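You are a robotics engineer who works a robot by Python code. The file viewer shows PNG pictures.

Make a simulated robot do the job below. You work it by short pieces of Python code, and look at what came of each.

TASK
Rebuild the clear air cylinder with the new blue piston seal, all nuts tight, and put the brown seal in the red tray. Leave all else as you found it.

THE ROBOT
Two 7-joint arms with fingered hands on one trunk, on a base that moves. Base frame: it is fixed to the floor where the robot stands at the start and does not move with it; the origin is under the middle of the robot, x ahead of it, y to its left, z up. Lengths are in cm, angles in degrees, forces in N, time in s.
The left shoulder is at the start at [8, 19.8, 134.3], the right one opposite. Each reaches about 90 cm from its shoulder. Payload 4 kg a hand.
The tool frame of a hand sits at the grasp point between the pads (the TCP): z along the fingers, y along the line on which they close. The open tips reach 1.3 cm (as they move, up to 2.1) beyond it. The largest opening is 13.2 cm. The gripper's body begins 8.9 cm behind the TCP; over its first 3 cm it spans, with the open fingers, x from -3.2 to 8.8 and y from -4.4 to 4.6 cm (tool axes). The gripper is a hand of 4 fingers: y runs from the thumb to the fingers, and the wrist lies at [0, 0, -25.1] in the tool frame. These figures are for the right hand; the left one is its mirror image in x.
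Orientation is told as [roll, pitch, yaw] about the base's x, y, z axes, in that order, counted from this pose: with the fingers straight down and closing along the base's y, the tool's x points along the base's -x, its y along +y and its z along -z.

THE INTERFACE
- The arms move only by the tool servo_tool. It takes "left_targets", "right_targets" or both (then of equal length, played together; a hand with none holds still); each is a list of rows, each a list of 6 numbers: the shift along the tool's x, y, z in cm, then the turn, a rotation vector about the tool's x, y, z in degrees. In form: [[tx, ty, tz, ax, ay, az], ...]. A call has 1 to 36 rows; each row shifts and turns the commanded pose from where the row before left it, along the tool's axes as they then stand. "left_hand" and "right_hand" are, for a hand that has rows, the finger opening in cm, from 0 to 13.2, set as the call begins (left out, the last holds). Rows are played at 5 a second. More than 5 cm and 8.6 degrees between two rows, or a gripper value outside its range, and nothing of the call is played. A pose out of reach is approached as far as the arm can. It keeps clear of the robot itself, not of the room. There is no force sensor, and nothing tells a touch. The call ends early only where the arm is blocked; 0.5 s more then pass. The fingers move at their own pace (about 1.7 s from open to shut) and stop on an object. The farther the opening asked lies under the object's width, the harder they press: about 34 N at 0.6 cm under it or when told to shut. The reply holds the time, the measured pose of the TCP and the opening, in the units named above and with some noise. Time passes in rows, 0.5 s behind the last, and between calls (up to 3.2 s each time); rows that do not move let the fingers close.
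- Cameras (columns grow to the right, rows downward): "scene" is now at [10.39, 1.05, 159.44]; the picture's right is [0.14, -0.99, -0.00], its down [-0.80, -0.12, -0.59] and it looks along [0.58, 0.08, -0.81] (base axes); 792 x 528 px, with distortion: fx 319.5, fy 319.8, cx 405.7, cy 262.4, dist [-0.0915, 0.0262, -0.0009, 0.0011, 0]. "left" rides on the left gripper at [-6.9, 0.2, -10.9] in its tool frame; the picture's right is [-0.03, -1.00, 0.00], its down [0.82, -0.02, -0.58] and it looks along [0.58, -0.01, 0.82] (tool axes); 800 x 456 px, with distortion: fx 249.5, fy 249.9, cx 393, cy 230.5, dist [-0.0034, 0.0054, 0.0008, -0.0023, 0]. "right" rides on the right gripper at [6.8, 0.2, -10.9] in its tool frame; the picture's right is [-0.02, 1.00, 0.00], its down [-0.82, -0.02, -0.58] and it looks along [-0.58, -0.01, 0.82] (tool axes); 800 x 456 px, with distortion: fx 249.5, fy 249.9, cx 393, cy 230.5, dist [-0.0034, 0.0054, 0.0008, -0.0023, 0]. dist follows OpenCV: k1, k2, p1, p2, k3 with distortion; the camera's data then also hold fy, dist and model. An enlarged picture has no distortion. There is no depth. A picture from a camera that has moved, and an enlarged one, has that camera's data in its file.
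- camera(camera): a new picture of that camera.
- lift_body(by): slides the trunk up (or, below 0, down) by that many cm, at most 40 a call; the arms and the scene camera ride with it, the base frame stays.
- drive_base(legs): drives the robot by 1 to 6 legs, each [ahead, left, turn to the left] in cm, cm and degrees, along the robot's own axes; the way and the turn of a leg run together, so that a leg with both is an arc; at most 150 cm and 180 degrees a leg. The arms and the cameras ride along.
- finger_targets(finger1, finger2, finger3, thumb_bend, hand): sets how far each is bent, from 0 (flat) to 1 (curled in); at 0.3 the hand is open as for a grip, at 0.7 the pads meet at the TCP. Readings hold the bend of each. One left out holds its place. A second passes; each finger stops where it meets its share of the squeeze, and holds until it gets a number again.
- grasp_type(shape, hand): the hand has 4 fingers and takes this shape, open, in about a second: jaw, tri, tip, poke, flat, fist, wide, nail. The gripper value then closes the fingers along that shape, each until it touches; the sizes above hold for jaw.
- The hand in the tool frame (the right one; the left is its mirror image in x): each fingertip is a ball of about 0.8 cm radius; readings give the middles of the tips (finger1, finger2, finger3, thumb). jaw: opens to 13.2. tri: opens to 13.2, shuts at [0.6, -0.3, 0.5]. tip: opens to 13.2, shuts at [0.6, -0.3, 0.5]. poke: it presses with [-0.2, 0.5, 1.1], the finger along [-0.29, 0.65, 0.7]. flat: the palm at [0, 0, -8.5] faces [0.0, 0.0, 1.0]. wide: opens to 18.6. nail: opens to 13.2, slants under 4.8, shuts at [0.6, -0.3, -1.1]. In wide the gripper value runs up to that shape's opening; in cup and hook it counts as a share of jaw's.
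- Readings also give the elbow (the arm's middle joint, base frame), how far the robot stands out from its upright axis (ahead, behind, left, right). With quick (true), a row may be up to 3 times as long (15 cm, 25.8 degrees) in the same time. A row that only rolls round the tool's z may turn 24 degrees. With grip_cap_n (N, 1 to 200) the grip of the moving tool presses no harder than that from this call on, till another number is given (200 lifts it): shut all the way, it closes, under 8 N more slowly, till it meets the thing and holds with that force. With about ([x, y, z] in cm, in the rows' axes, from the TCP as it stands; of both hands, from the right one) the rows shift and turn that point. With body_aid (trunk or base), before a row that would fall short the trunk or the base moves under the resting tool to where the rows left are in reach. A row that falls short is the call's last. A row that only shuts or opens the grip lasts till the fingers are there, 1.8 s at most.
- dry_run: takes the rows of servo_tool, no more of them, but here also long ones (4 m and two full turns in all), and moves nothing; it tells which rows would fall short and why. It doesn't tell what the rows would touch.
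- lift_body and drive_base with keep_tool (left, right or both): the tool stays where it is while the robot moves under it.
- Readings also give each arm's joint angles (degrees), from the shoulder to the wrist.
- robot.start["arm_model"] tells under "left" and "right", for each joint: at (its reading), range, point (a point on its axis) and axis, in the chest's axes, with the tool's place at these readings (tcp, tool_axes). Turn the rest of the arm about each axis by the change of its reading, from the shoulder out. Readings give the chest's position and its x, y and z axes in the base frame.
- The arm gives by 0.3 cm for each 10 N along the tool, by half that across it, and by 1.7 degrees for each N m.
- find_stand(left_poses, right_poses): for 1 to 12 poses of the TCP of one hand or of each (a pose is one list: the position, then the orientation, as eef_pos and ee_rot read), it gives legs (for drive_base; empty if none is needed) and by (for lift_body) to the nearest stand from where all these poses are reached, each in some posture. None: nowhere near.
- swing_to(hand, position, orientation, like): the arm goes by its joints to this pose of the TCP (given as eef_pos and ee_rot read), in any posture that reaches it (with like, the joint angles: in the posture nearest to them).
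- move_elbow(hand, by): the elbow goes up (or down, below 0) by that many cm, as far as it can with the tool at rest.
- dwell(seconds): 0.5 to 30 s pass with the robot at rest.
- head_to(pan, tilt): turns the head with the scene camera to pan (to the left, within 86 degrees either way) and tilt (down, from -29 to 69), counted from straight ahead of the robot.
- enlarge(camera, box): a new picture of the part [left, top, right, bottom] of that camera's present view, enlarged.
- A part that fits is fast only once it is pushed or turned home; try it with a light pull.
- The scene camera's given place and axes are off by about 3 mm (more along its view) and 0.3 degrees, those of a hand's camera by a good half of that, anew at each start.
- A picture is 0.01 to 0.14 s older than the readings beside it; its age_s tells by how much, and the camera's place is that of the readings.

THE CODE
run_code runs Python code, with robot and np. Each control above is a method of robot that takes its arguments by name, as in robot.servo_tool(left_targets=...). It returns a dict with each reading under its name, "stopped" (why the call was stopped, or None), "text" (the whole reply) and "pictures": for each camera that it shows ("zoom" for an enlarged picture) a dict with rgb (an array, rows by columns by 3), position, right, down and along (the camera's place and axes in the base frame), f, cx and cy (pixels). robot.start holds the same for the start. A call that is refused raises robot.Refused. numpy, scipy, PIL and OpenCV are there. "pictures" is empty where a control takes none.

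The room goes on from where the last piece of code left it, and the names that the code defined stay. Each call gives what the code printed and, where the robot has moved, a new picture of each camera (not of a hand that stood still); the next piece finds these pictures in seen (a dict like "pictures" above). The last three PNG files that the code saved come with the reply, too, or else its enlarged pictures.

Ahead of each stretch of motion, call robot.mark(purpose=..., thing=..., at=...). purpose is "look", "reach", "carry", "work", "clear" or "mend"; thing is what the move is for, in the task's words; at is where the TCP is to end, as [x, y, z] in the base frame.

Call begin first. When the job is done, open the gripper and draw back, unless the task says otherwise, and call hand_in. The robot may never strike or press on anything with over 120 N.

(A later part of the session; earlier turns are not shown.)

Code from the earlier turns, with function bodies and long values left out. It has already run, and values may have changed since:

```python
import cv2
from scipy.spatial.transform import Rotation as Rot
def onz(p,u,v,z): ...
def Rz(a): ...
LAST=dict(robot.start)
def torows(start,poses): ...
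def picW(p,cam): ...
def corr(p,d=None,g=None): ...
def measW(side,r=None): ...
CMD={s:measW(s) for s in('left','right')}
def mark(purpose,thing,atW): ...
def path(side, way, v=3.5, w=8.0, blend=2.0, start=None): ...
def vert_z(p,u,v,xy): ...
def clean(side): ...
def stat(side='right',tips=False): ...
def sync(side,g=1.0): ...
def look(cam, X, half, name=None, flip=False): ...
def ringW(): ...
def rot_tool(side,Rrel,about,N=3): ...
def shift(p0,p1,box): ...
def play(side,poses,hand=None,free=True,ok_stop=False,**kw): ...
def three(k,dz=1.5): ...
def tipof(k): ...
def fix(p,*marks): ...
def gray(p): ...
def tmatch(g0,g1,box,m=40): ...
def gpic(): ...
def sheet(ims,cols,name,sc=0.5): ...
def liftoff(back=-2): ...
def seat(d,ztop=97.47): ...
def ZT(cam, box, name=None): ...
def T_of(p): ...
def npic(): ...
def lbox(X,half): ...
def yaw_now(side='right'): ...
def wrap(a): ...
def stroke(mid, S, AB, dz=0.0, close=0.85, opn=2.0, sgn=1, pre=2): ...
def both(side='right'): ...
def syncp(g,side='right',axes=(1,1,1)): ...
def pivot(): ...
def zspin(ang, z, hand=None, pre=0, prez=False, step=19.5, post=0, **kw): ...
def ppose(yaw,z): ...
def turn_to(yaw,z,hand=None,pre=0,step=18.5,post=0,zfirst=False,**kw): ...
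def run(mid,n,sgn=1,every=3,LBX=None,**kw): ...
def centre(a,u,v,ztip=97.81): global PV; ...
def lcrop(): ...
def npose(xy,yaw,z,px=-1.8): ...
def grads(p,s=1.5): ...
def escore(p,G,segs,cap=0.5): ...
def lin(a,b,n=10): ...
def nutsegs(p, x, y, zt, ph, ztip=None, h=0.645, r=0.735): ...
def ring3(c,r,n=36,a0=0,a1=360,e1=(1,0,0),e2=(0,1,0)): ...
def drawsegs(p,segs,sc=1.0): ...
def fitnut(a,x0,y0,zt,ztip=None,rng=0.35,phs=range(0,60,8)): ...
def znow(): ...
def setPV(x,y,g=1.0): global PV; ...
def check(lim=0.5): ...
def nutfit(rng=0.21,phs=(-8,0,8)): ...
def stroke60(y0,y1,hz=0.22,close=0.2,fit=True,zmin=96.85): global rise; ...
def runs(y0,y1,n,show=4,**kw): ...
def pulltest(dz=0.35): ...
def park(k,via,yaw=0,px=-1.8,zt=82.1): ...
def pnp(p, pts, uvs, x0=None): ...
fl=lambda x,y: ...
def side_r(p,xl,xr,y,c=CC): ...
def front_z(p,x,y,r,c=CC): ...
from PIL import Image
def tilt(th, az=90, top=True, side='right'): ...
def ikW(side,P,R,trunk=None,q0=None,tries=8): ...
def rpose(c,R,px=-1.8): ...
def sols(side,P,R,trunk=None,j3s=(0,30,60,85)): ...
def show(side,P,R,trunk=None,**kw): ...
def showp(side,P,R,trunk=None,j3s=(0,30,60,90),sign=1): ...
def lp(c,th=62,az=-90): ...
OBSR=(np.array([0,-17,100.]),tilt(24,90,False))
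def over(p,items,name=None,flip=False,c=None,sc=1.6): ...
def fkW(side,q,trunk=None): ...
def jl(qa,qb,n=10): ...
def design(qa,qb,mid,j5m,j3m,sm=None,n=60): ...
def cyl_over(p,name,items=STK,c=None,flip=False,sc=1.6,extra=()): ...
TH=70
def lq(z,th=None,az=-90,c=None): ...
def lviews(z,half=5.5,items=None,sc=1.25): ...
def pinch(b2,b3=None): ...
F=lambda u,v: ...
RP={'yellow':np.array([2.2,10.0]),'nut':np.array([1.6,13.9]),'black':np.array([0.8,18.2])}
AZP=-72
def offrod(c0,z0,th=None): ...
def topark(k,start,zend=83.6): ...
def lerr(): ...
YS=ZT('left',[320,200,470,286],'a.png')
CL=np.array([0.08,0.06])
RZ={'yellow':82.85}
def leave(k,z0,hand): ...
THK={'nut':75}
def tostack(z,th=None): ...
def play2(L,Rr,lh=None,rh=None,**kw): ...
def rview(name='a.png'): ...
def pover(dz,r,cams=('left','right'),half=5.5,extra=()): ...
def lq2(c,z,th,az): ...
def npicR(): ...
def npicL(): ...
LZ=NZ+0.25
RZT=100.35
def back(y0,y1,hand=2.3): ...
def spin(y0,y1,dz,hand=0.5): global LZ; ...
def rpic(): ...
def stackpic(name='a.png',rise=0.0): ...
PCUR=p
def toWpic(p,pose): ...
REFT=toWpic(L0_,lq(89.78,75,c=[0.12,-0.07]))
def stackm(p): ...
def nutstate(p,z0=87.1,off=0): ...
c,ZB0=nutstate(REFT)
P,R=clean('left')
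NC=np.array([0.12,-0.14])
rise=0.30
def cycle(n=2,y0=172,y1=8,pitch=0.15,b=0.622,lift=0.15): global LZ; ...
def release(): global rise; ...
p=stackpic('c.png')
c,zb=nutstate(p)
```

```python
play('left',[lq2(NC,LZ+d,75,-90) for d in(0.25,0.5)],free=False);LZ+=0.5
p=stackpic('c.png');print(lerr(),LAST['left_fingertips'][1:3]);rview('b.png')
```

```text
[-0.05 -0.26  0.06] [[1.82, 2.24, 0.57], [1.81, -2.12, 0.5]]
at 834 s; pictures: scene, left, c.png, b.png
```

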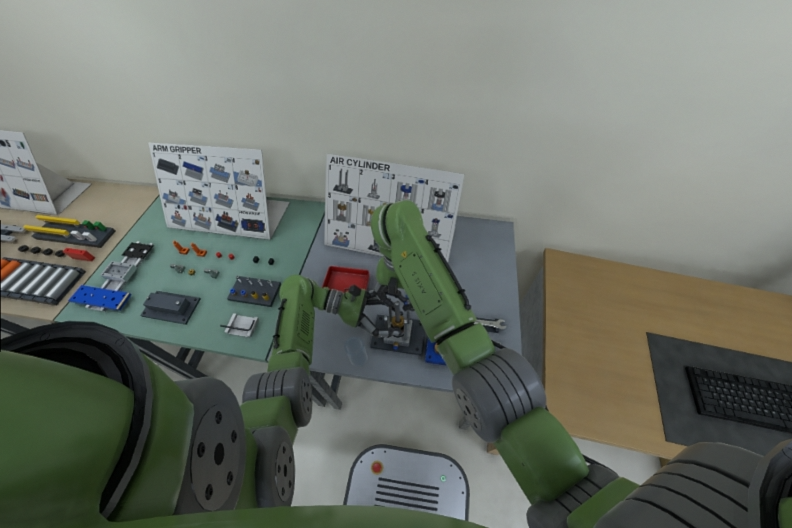

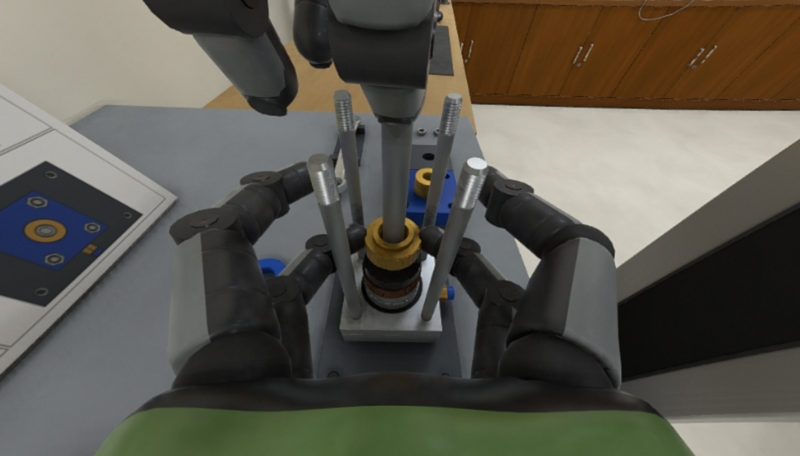

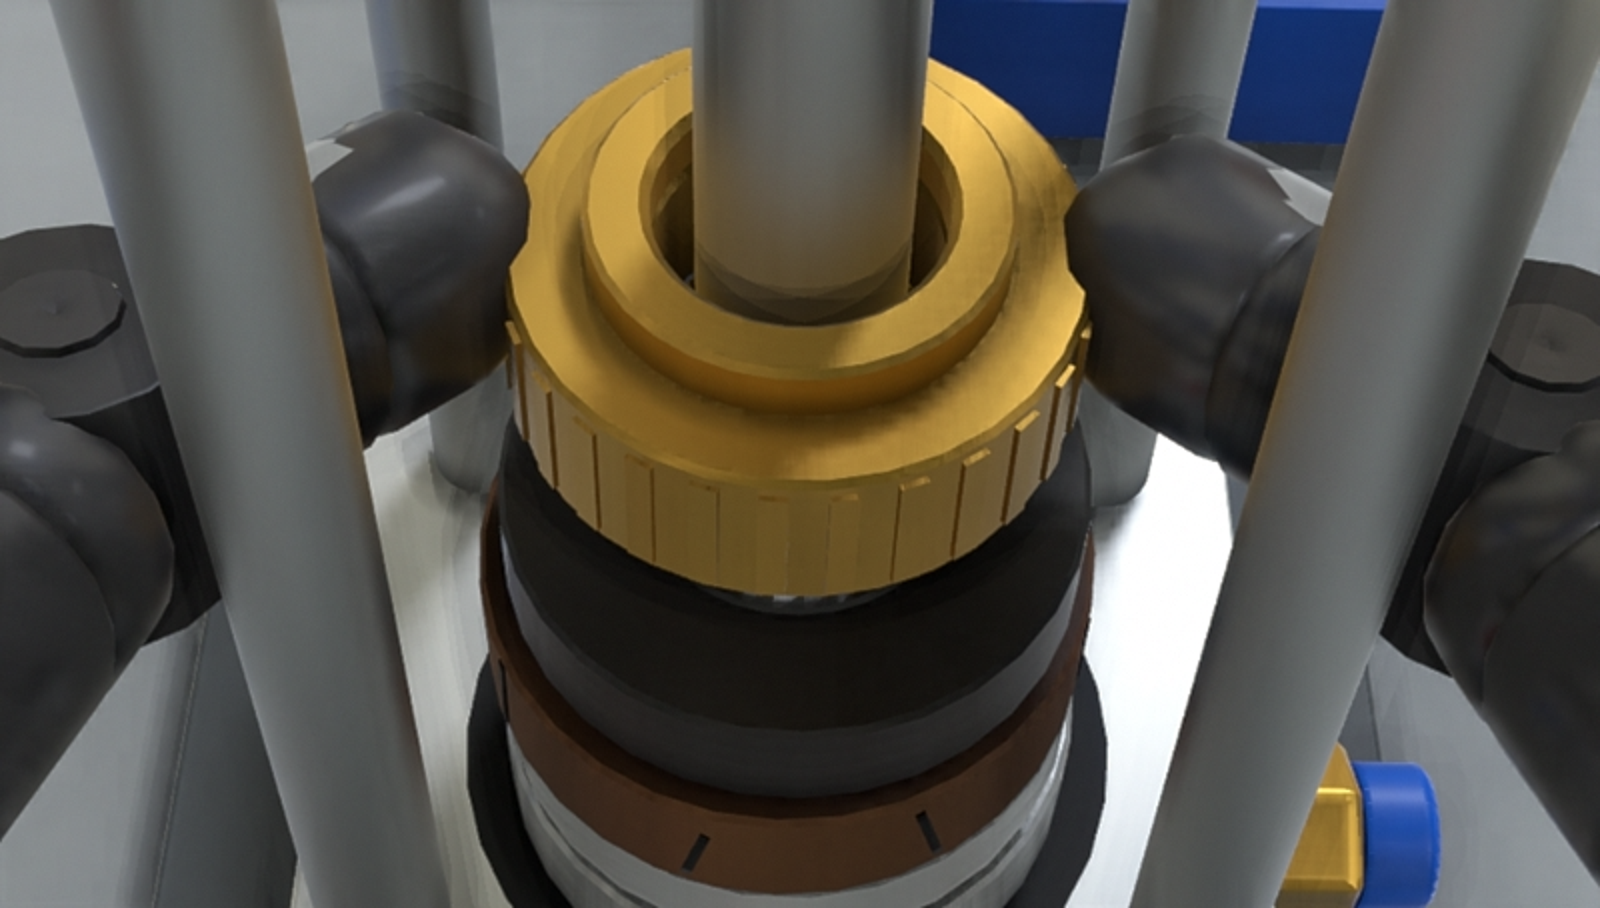

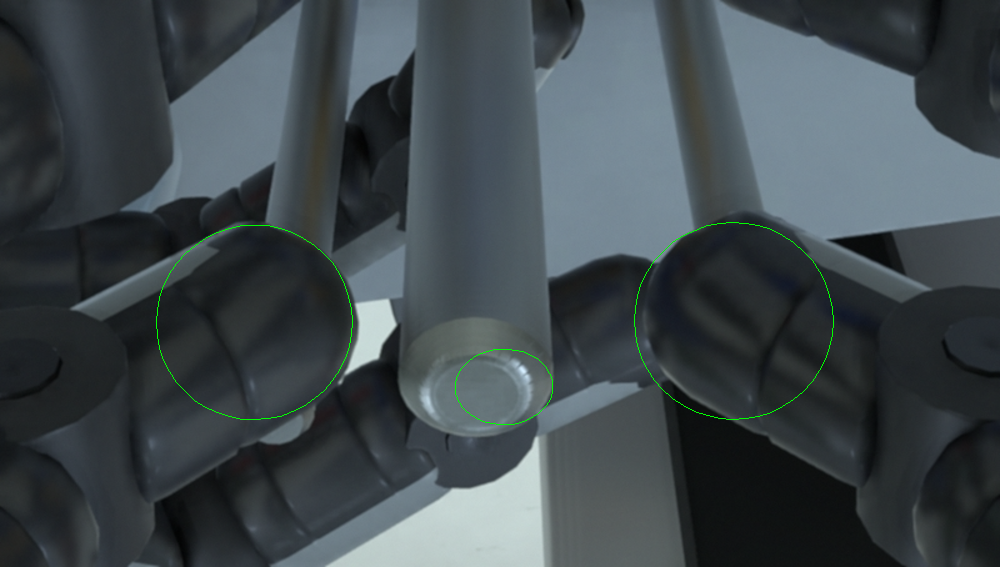

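```python
def lq(z,th=None,az=-90,c=None): return lq2(NC if c is None else np.array(c,float),z,th or TH,az)
Rr=path('right',[ppose(172,103.3),(np.array([0.8,-9,104]),tilt(8,90,False)@Rz(-35)),OBSR],v=2.5,w=8,blend=1.5)
mark('clear','piston rod',OBSR[0])
NUTOFF=(NC.copy(),LZ)
play('right',Rr[:5],free=False)
def offrod(c0,z0,th=None):
    zs=[z0+0.3,z0+1.0,z0+2.1];n=int(np.ceil((102.6-zs[-1])/1.9));zs+=list(np.linspace(zs[-1],102.6,n+1)[1:])
    return [lq(z,th,c=c0) for z in zs]+[lq(103.2,th,c=c0+[0,0.3])]
def topark(k,start,zend=83.6):
    c=RP[k];th=THK.get(k)
    return path('left',[lq(102.8,th,c=[0.8,5],az=-84),lq(94,th,c=c,az=AZP),lq(zend,th,c=c,az=AZP)],v=2.5,w=6,blend=2.0,start=start)
L=[CMD['left']]*2+offrod(NC+[0,0.08],LZ,75);L+=topark('nut',L[-1])
Rr=Rr[5:];Rr=Rr+[Rr[-1]]*(len(L)-len(Rr))
txt=robot.dry_run(left_targets=torows(CMD['left'],L),right_targets=torows(CMD['right'],Rr))['text'].split('\n')[0];print(txt,len(L))
if 'every row' in txt:
    mark('carry','brass nut',lq(82.7,75,c=RP['nut'],az=AZP)[0])
    play2(L,Rr,rh=12);sync('right',0.25);stat('left',True)
    X=np.r_[RP['nut'],83.];a=look('left',X,7,'a.png');b=look('right',np.r_[CL,88],7,'b.png',flip=True);c=look('scene',X,12,'c.png')
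```

```text
every row is in reach 26
left t 840.7 pos [ 1.48 13.88 85.42] rpy [ -0.6  -75.15 -71.32] err [-0.07 -0.15 -0.08] [-0.19  0.1   0.1 ] open 7.51 j [  39.   16.   13.   30.  109. -124.    8.] trunk 139.69 stop None
  tips [[-1.75, 4.5, 0.56], [1.82, 2.24, 0.57], [1.81, -2.12, 0.5], [-1.74, -4.5, 0.48]] [0.48, 0.61, 0.62, 0.48]
at 841 s; pictures: scene, right, left, a.png, b.png, c.png
```

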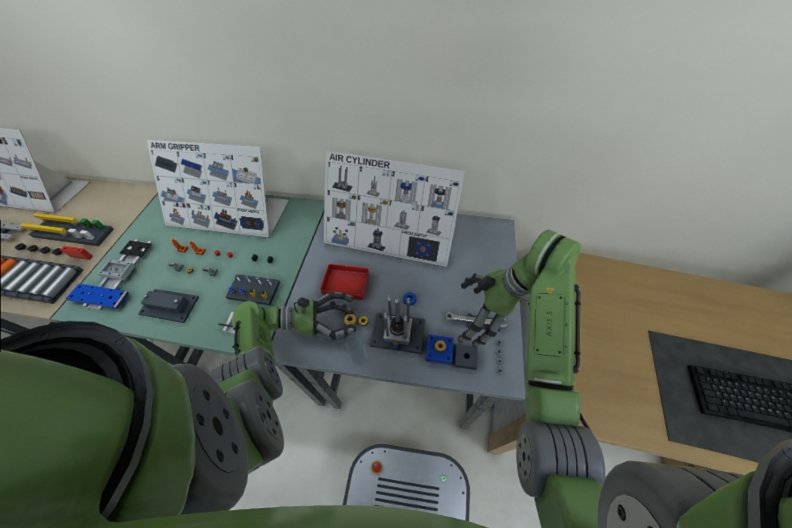

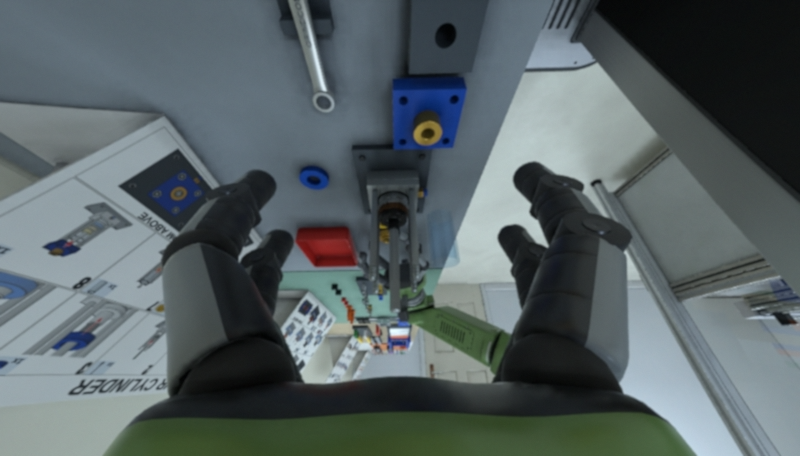

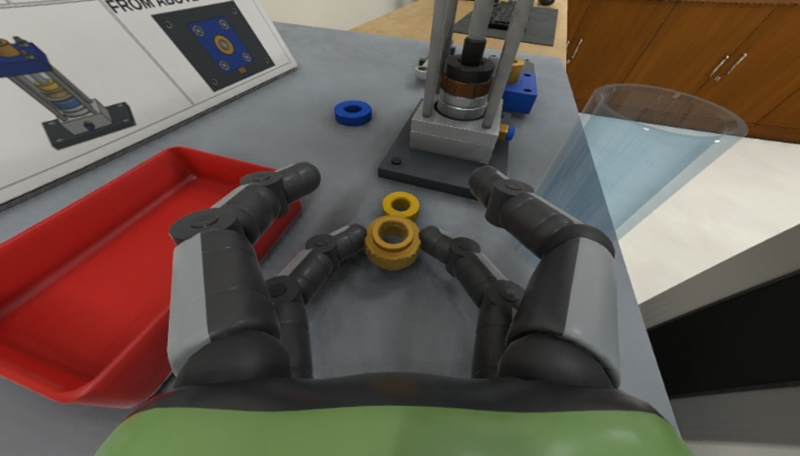

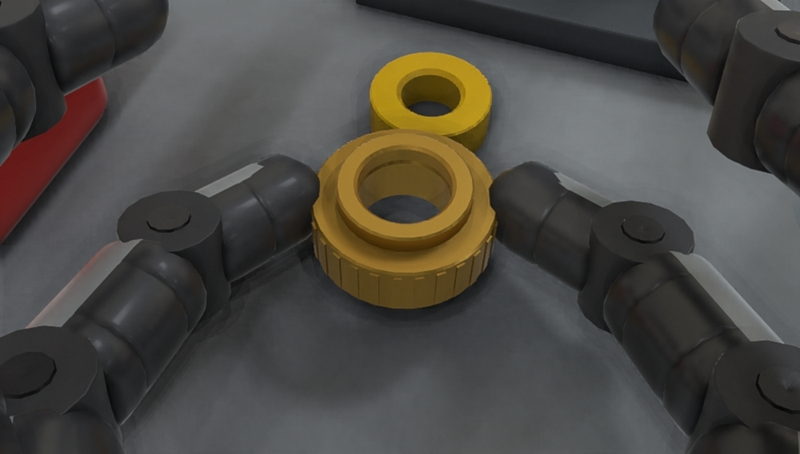

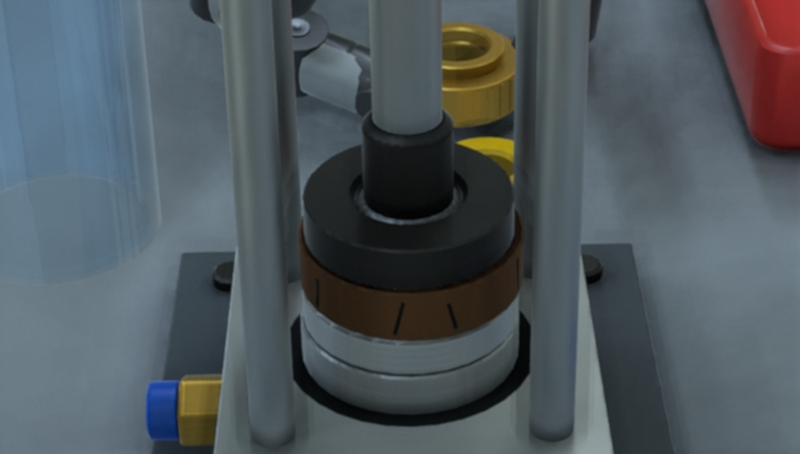

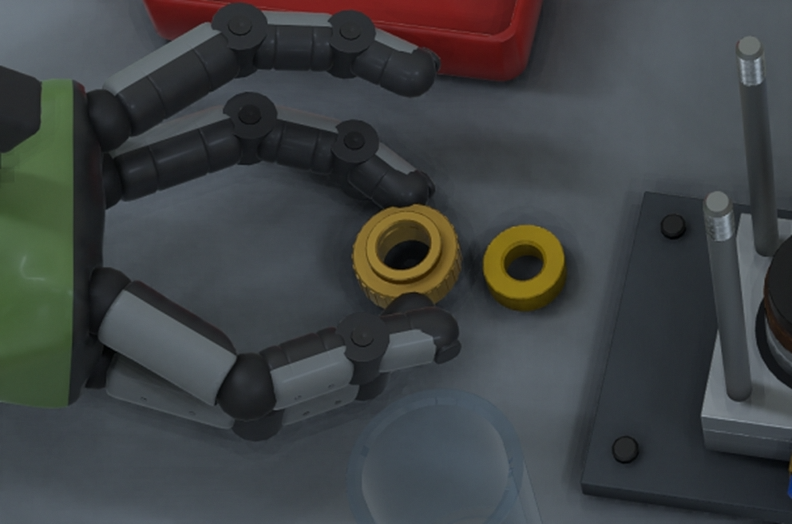

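```python
P,R,pts=fkW('left',np.array(LAST['left_joint angles']));print([q.round(1) for q in pts[3:]])
a=look('right',np.array([-4,40,87.]),14,'a.png',flip=True);c=look('scene',np.array([-4,40,84.]),16,'c.png')
s0=seen['scene'] if 'scene' in seen else None
print(onz(corr(picW(robot.camera(camera='scene')['pictures']['scene'],'scene')),236,322,83.0))
```

```text
[array([-25.2,  21.6, 110.7]), array([-20.1,  25.7, 102.6]), array([-6.2, 36.9, 92. ]), array([-4.1, 30.5, 90.2])]
[-4.28 46.31 83.  ]
at 841 s; pictures: a.png, c.png
```

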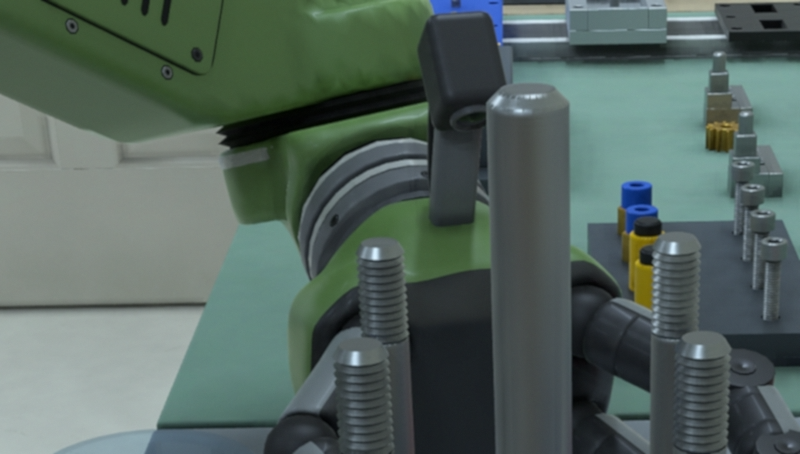

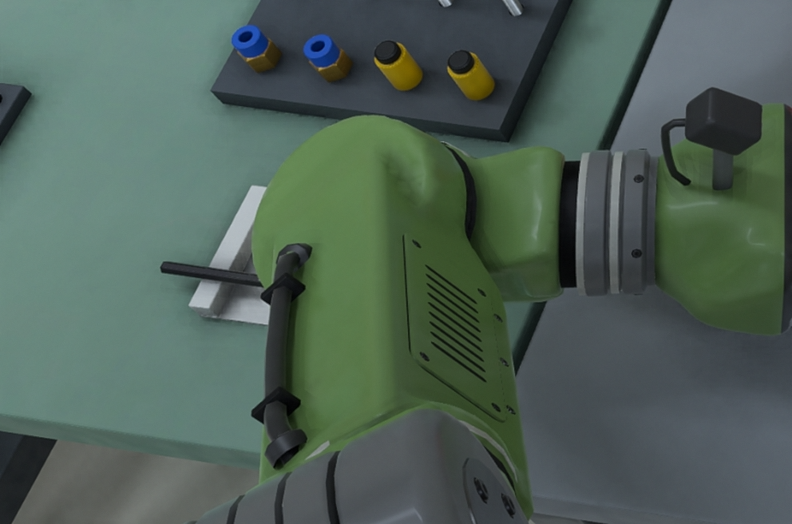

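```python
k='nut';e0=lerr()
play('left',[lq(z,75,c=RP[k],az=AZP) for z in(83.15,82.85,82.68)],free=False);print(e0,lerr())
SETP={'nut':ZT('left',[320,200,470,286],'a.png'),'yellow':YS}
```

```text
[-0.08 -0.18  0.07] [-0.05 -0.13  0.1 ]
at 842 s; pictures: scene, left, a.png
```

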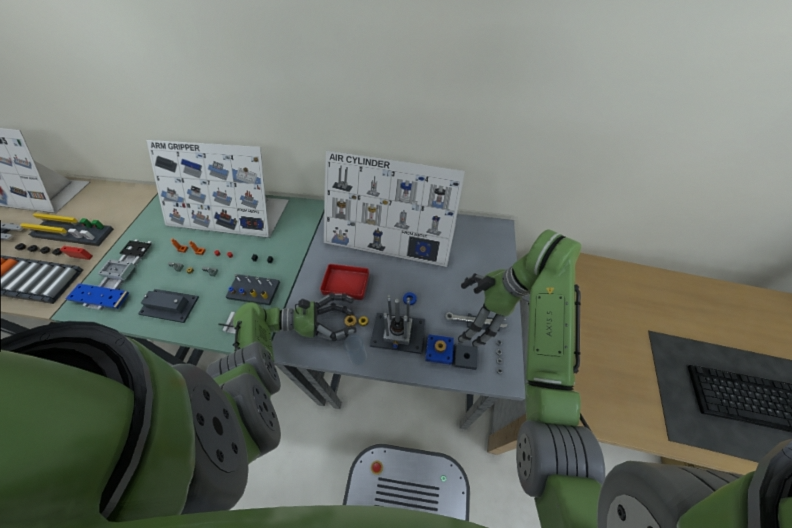

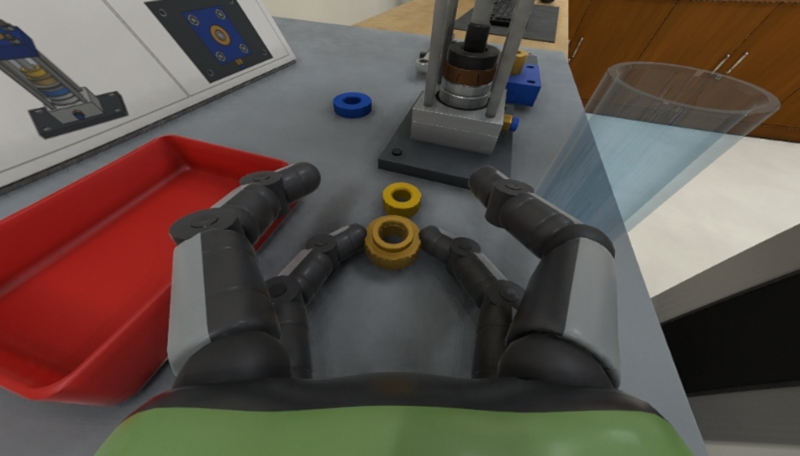

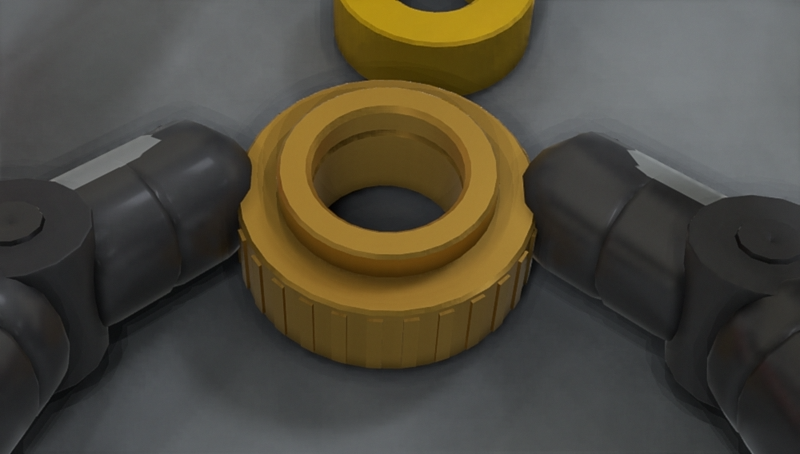

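```python
RZ['nut']=82.62
def leave(k,z0,hand):
    c=RP[k];th=THK.get(k)
    play('left',[lq(z0,th,c=c,az=AZP)]*3,hand=hand,free=False)
    pic=ZT('left',[300,190,490,298])
    play('left',[lq(z0+d,th,c=c,az=AZP) for d in(0.5,1.6,3.4)],free=False);return pic
def tostack(z,th=None):
    return path('left',[lq(93.5,th,c=[0.6,6.5],az=-84),lq(max(z+1.5,90.5),th,c=NC+[0,1.5]),lq(z,th)],v=2.2,w=5,blend=1.6)
mark('clear','brass nut',lq(86.2,75,c=RP['nut'],az=AZP)[0])
LEFTP={'nut':leave('nut',82.62,5.0)}
NC=np.array([0.1,-0.2])
mark('reach','black ring',lq(88.8)[0])
ps=tostack(88.8);play('left',ps,hand=7.4,free=False,grip_cap_n=20);stat('left',True)
pover(0.2,1.86,half=6.5);Image.fromarray(LEFTP['nut']['rgb']).save('c.png')
```

```text
left t 846.9 pos [ 0.09 -0.42 90.82] rpy [ -0.56 -70.08 -89.35] err [-0.01 -0.19  0.11] [-0.08  0.19  0.13] open 7.28 j [  17.   -3.   33.   47.  111. -126.   26.] trunk 139.37 stop None
  tips [[-1.78, 4.49, 0.43], [1.73, 4.53, 0.49], [1.78, -4.49, 0.46], [-1.75, -4.49, 0.48]] [0.48, 0.48, 0.48, 0.48]
pinch centre [ 0.1  -0.26 89.01]
at 847 s; pictures: scene, left, a.png, b.png, c.png
```

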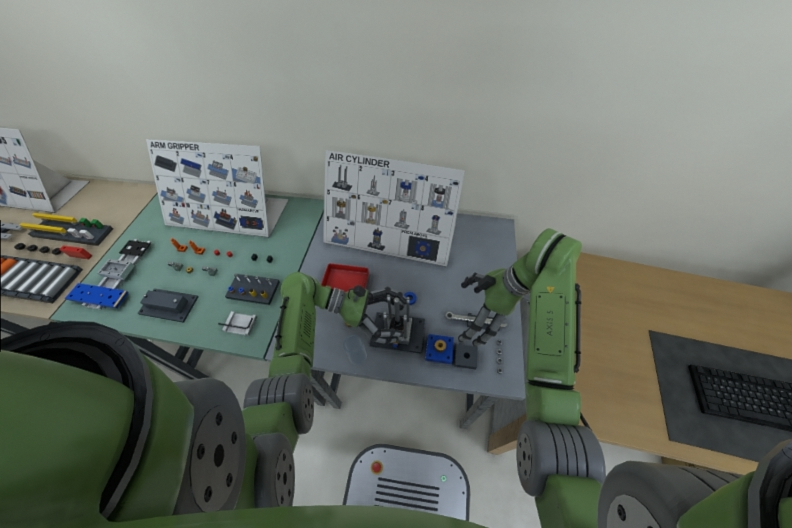

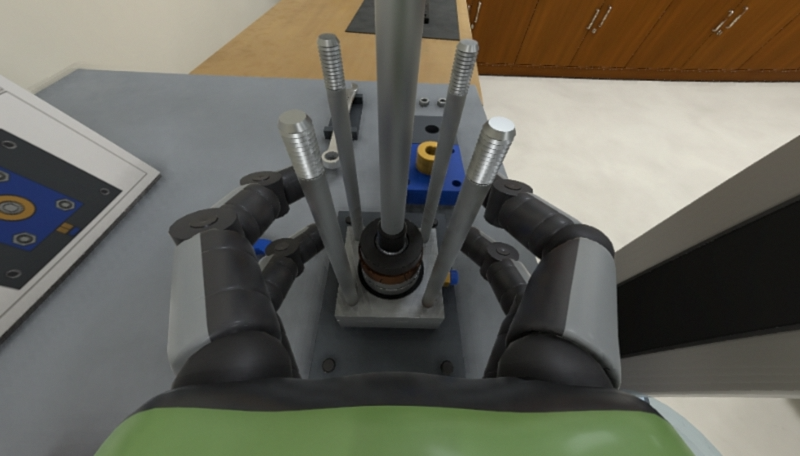

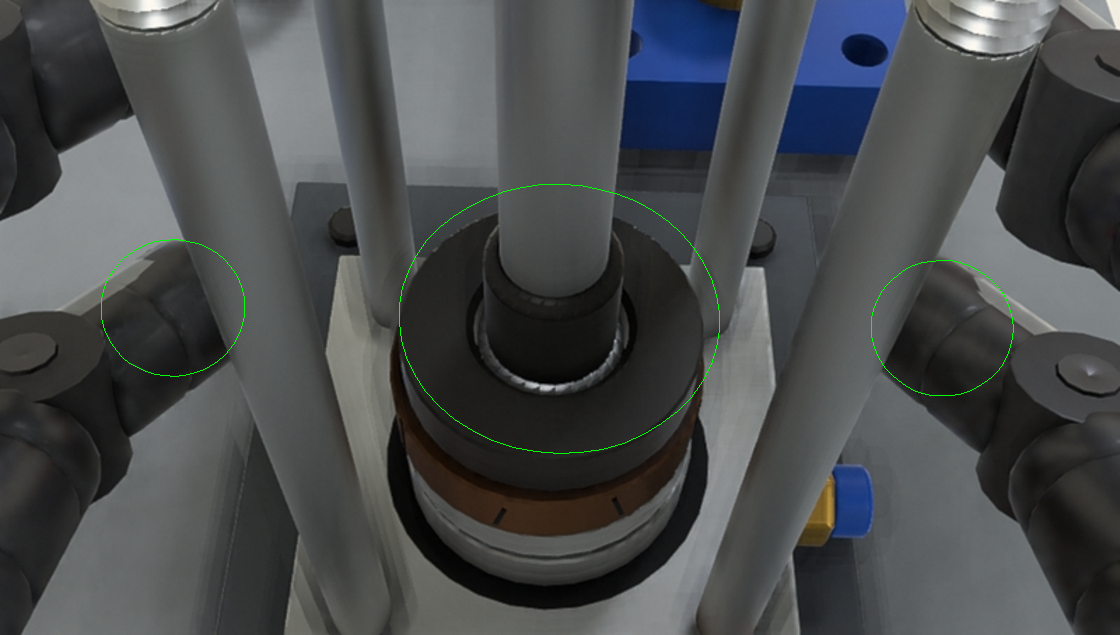

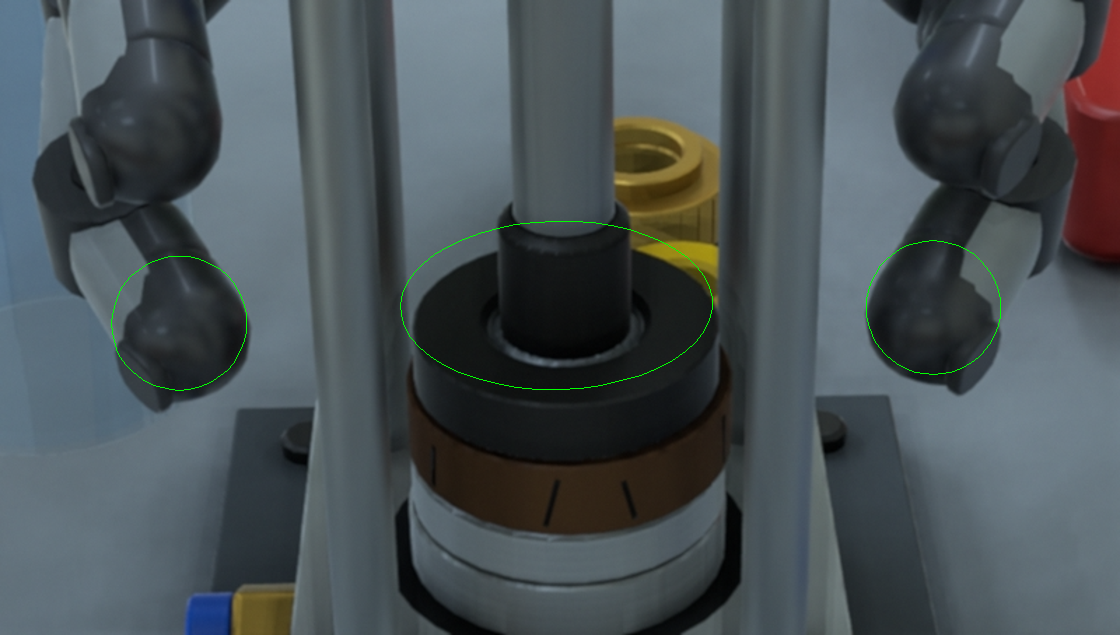

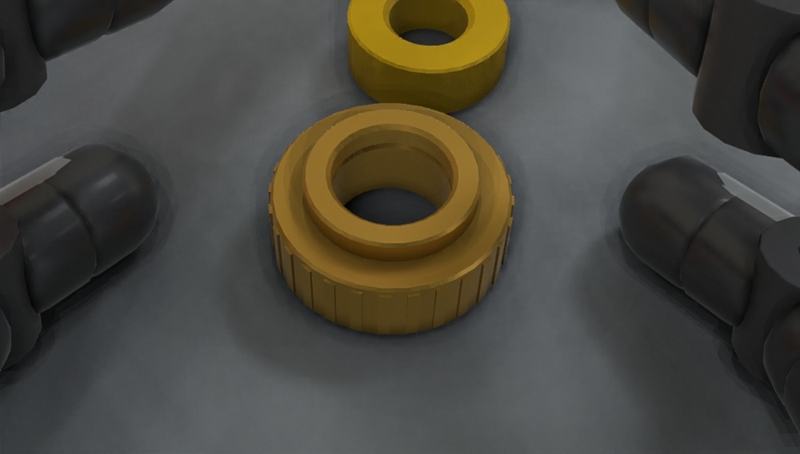

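```python
def resync(side,g=0.8):
    # re-label the commanded pose by the measured offset (no motion)
    c0=CMD[side][0].copy();P,R=clean(side);P2,R2=measW(side);Rm=Rot.from_matrix([R,R2]).mean().as_matrix();c,Rc=CMD[side]
    CMD[side]=(c+g*((P+P2)/2-c),Rot.from_rotvec(g*Rot.from_matrix(Rm@Rc.T).as_rotvec()).as_matrix()@Rc)
def pc(): P,R=CMD['left'];return P+R@np.array([1.8,0,0.63])
resync('left');m=pc()+[0.09,0.14,-0.17];print(m);NC=m[:2].copy();BZ=m[2]
play('left',[lq(BZ)],free=False)
pinch(0.615);G0_=npicL()
mark('carry','black ring',lq(82.7,c=RP['black'],az=AZP)[0])
play('left',[lq(BZ+d) for d in(0.25,0.6,1.0)],free=False);print(lerr(),LAST['left_fingertips'][1:3])
sheet([G0_['rgb'],npicL()['rgb']],2,'a.png',1.0);b=look('right',np.r_[CL,88.6],6,'b.png',flip=True)
```

```text
[ 0.14 -0.18 88.76]
tips [[1.78, 2.51, 0.66], [1.87, -2.59, 0.62]] [0.48, 0.6, 0.6, 0.48] 7.45 None
[ 0.05 -0.05  0.03] [[1.83, 2.37, 0.59], [1.79, -2.42, 0.61]]
at 850 s; pictures: scene, left, a.png, b.png
```

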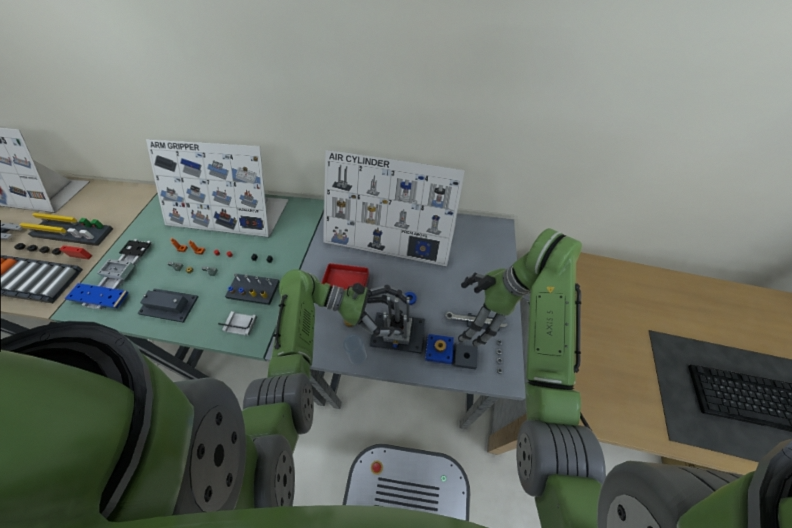

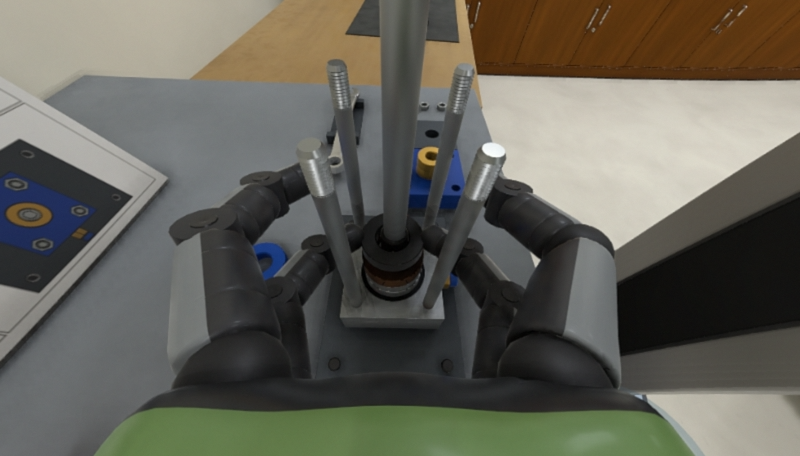

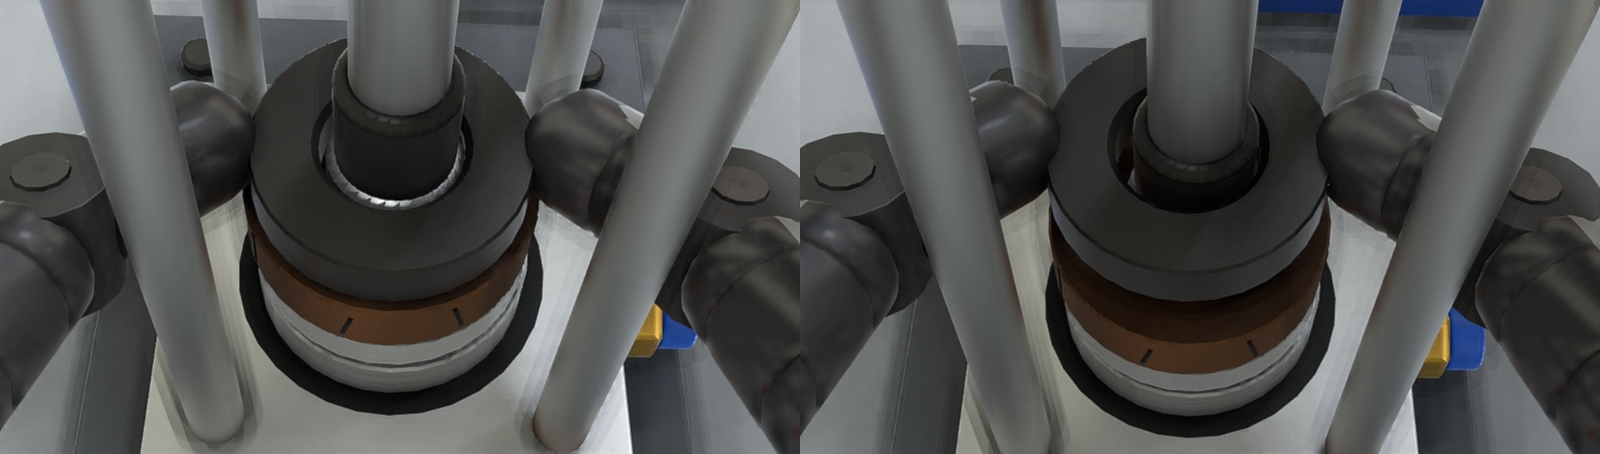

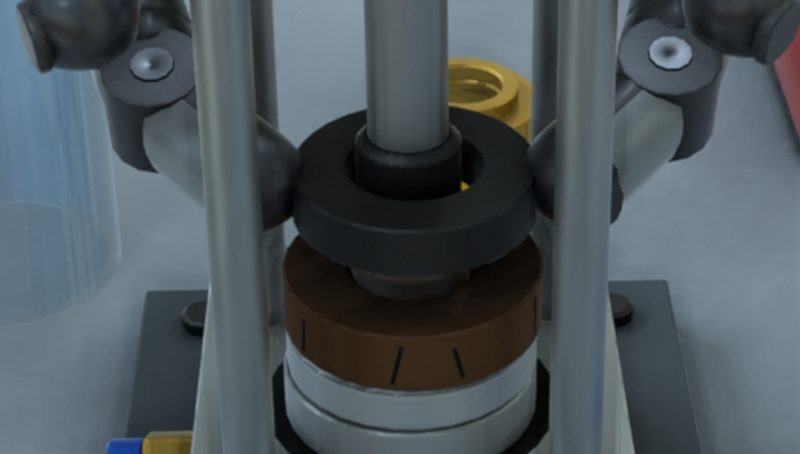

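```python
k='black';BLACKOFF=(NC.copy(),BZ)
ps=offrod(NC+[-0.05,0],BZ+1.0)[1:];ps+=topark(k,ps[-1],83.3);ps+=[lq(z,c=RP[k],az=AZP) for z in(82.95,82.75)]
txt=robot.dry_run(left_targets=torows(CMD['left'],ps))['text'].split('\n')[0];print(txt,len(ps))
if 'every row' in txt:
    play('left',ps,free=False);stat('left',True);print(lerr())
    SETP[k]=ZT('left',[300,190,490,298],'a.png');c=look('scene',np.r_[RP[k],83],9,'c.png');b=look('right',np.r_[CL,88.3],5,'b.png',flip=True);BROWN0=b
```

```text
every row is in reach 26
left t 855.6 pos [ 0.82 18.22 84.59] rpy [  0.24 -69.86 -72.39] err [ 0.01  0.04 -0.07] [ 0.16 -0.04 -0.16] open 7.45 j [  43.   20.   12.   29.  104. -125.    8.] trunk 139.38 stop None
  tips [[-1.78, 4.49, 0.43], [1.83, 2.37, 0.59], [1.79, -2.42, 0.61], [-1.75, -4.49, 0.48]] [0.48, 0.6, 0.6, 0.48]
[ 0.05  0.01 -0.04]
at 856 s; pictures: scene, left, a.png, c.png, b.png
```

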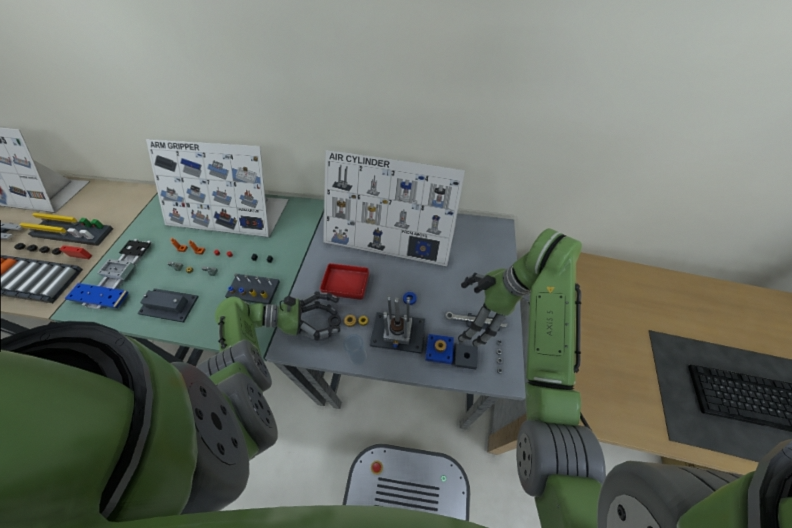

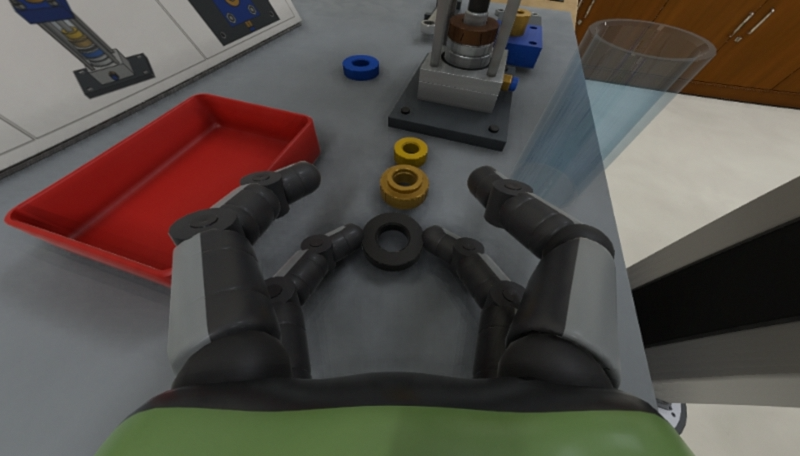

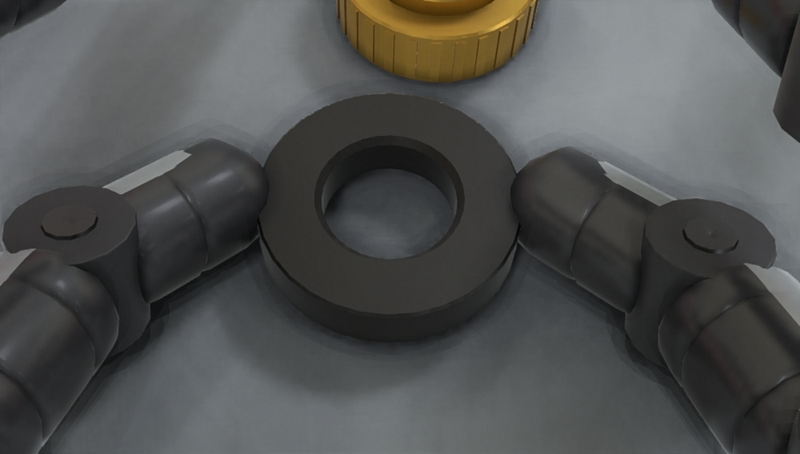

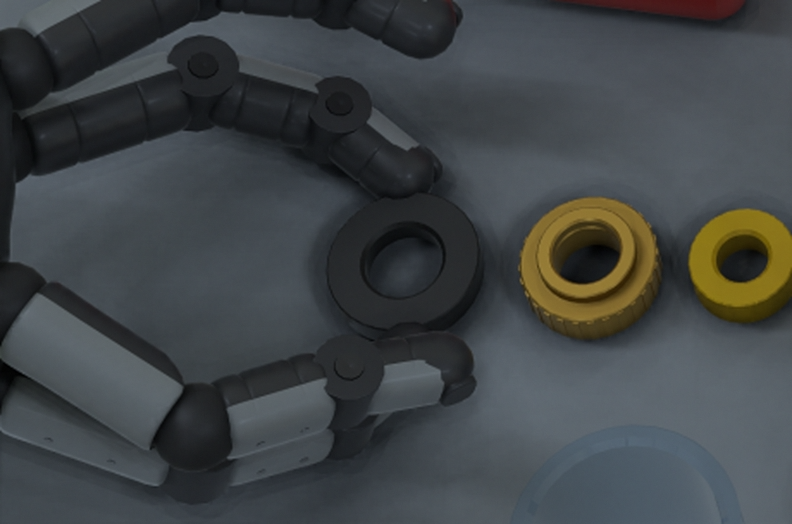

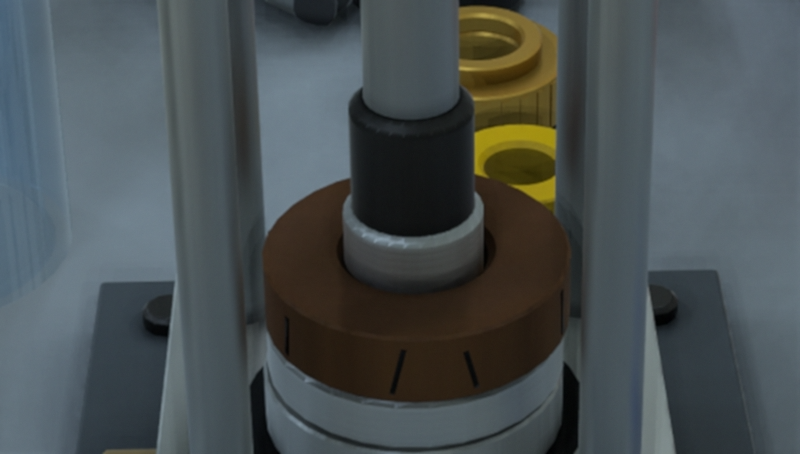

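```python
play('left',[lq(82.52,c=RP[k],az=AZP)],free=False);print(lerr());zc=82.52+max(0,lerr()[2]+0.04);RZ[k]=zc;print(zc)
mark('clear','black ring',lq(86.2,c=RP[k],az=AZP)[0])
LEFTP[k]=leave(k,zc,5.2)
mark('reach','brown seal',lq(87.85)[0])
ps=path('left',[lq(92.5,c=[0.5,8.5],az=-82),lq(89.5,c=NC+[0,1.5]),lq(87.85)],v=2.4,w=5,blend=1.6)
play('left',ps,hand=7.4,free=False);stat('left',True)
pover(0.25,1.97,half=6.5);Image.fromarray(LEFTP[k]['rgb']).save('c.png')
```

```text
[0.08 0.01 0.17]
82.72999999999999
left t 861.1 pos [ 0.22 -0.28 89.77] rpy [ -0.27 -69.92 -89.59] err [ 0.08 -0.08  0.01] [0.08 0.09 0.16] open 7.39 j [  17.   -2.   32.   46.  110. -125.   24.] trunk 139.33 stop None
  tips [[-1.73, 4.32, 0.45], [1.77, 4.42, 0.53], [1.76, -4.53, 0.64], [-1.79, -4.54, 0.56]] [0.48, 0.48, 0.48, 0.48]
pinch centre [ 0.17 -0.22 87.91]
at 861 s; pictures: scene, left, a.png, b.png, c.png
```

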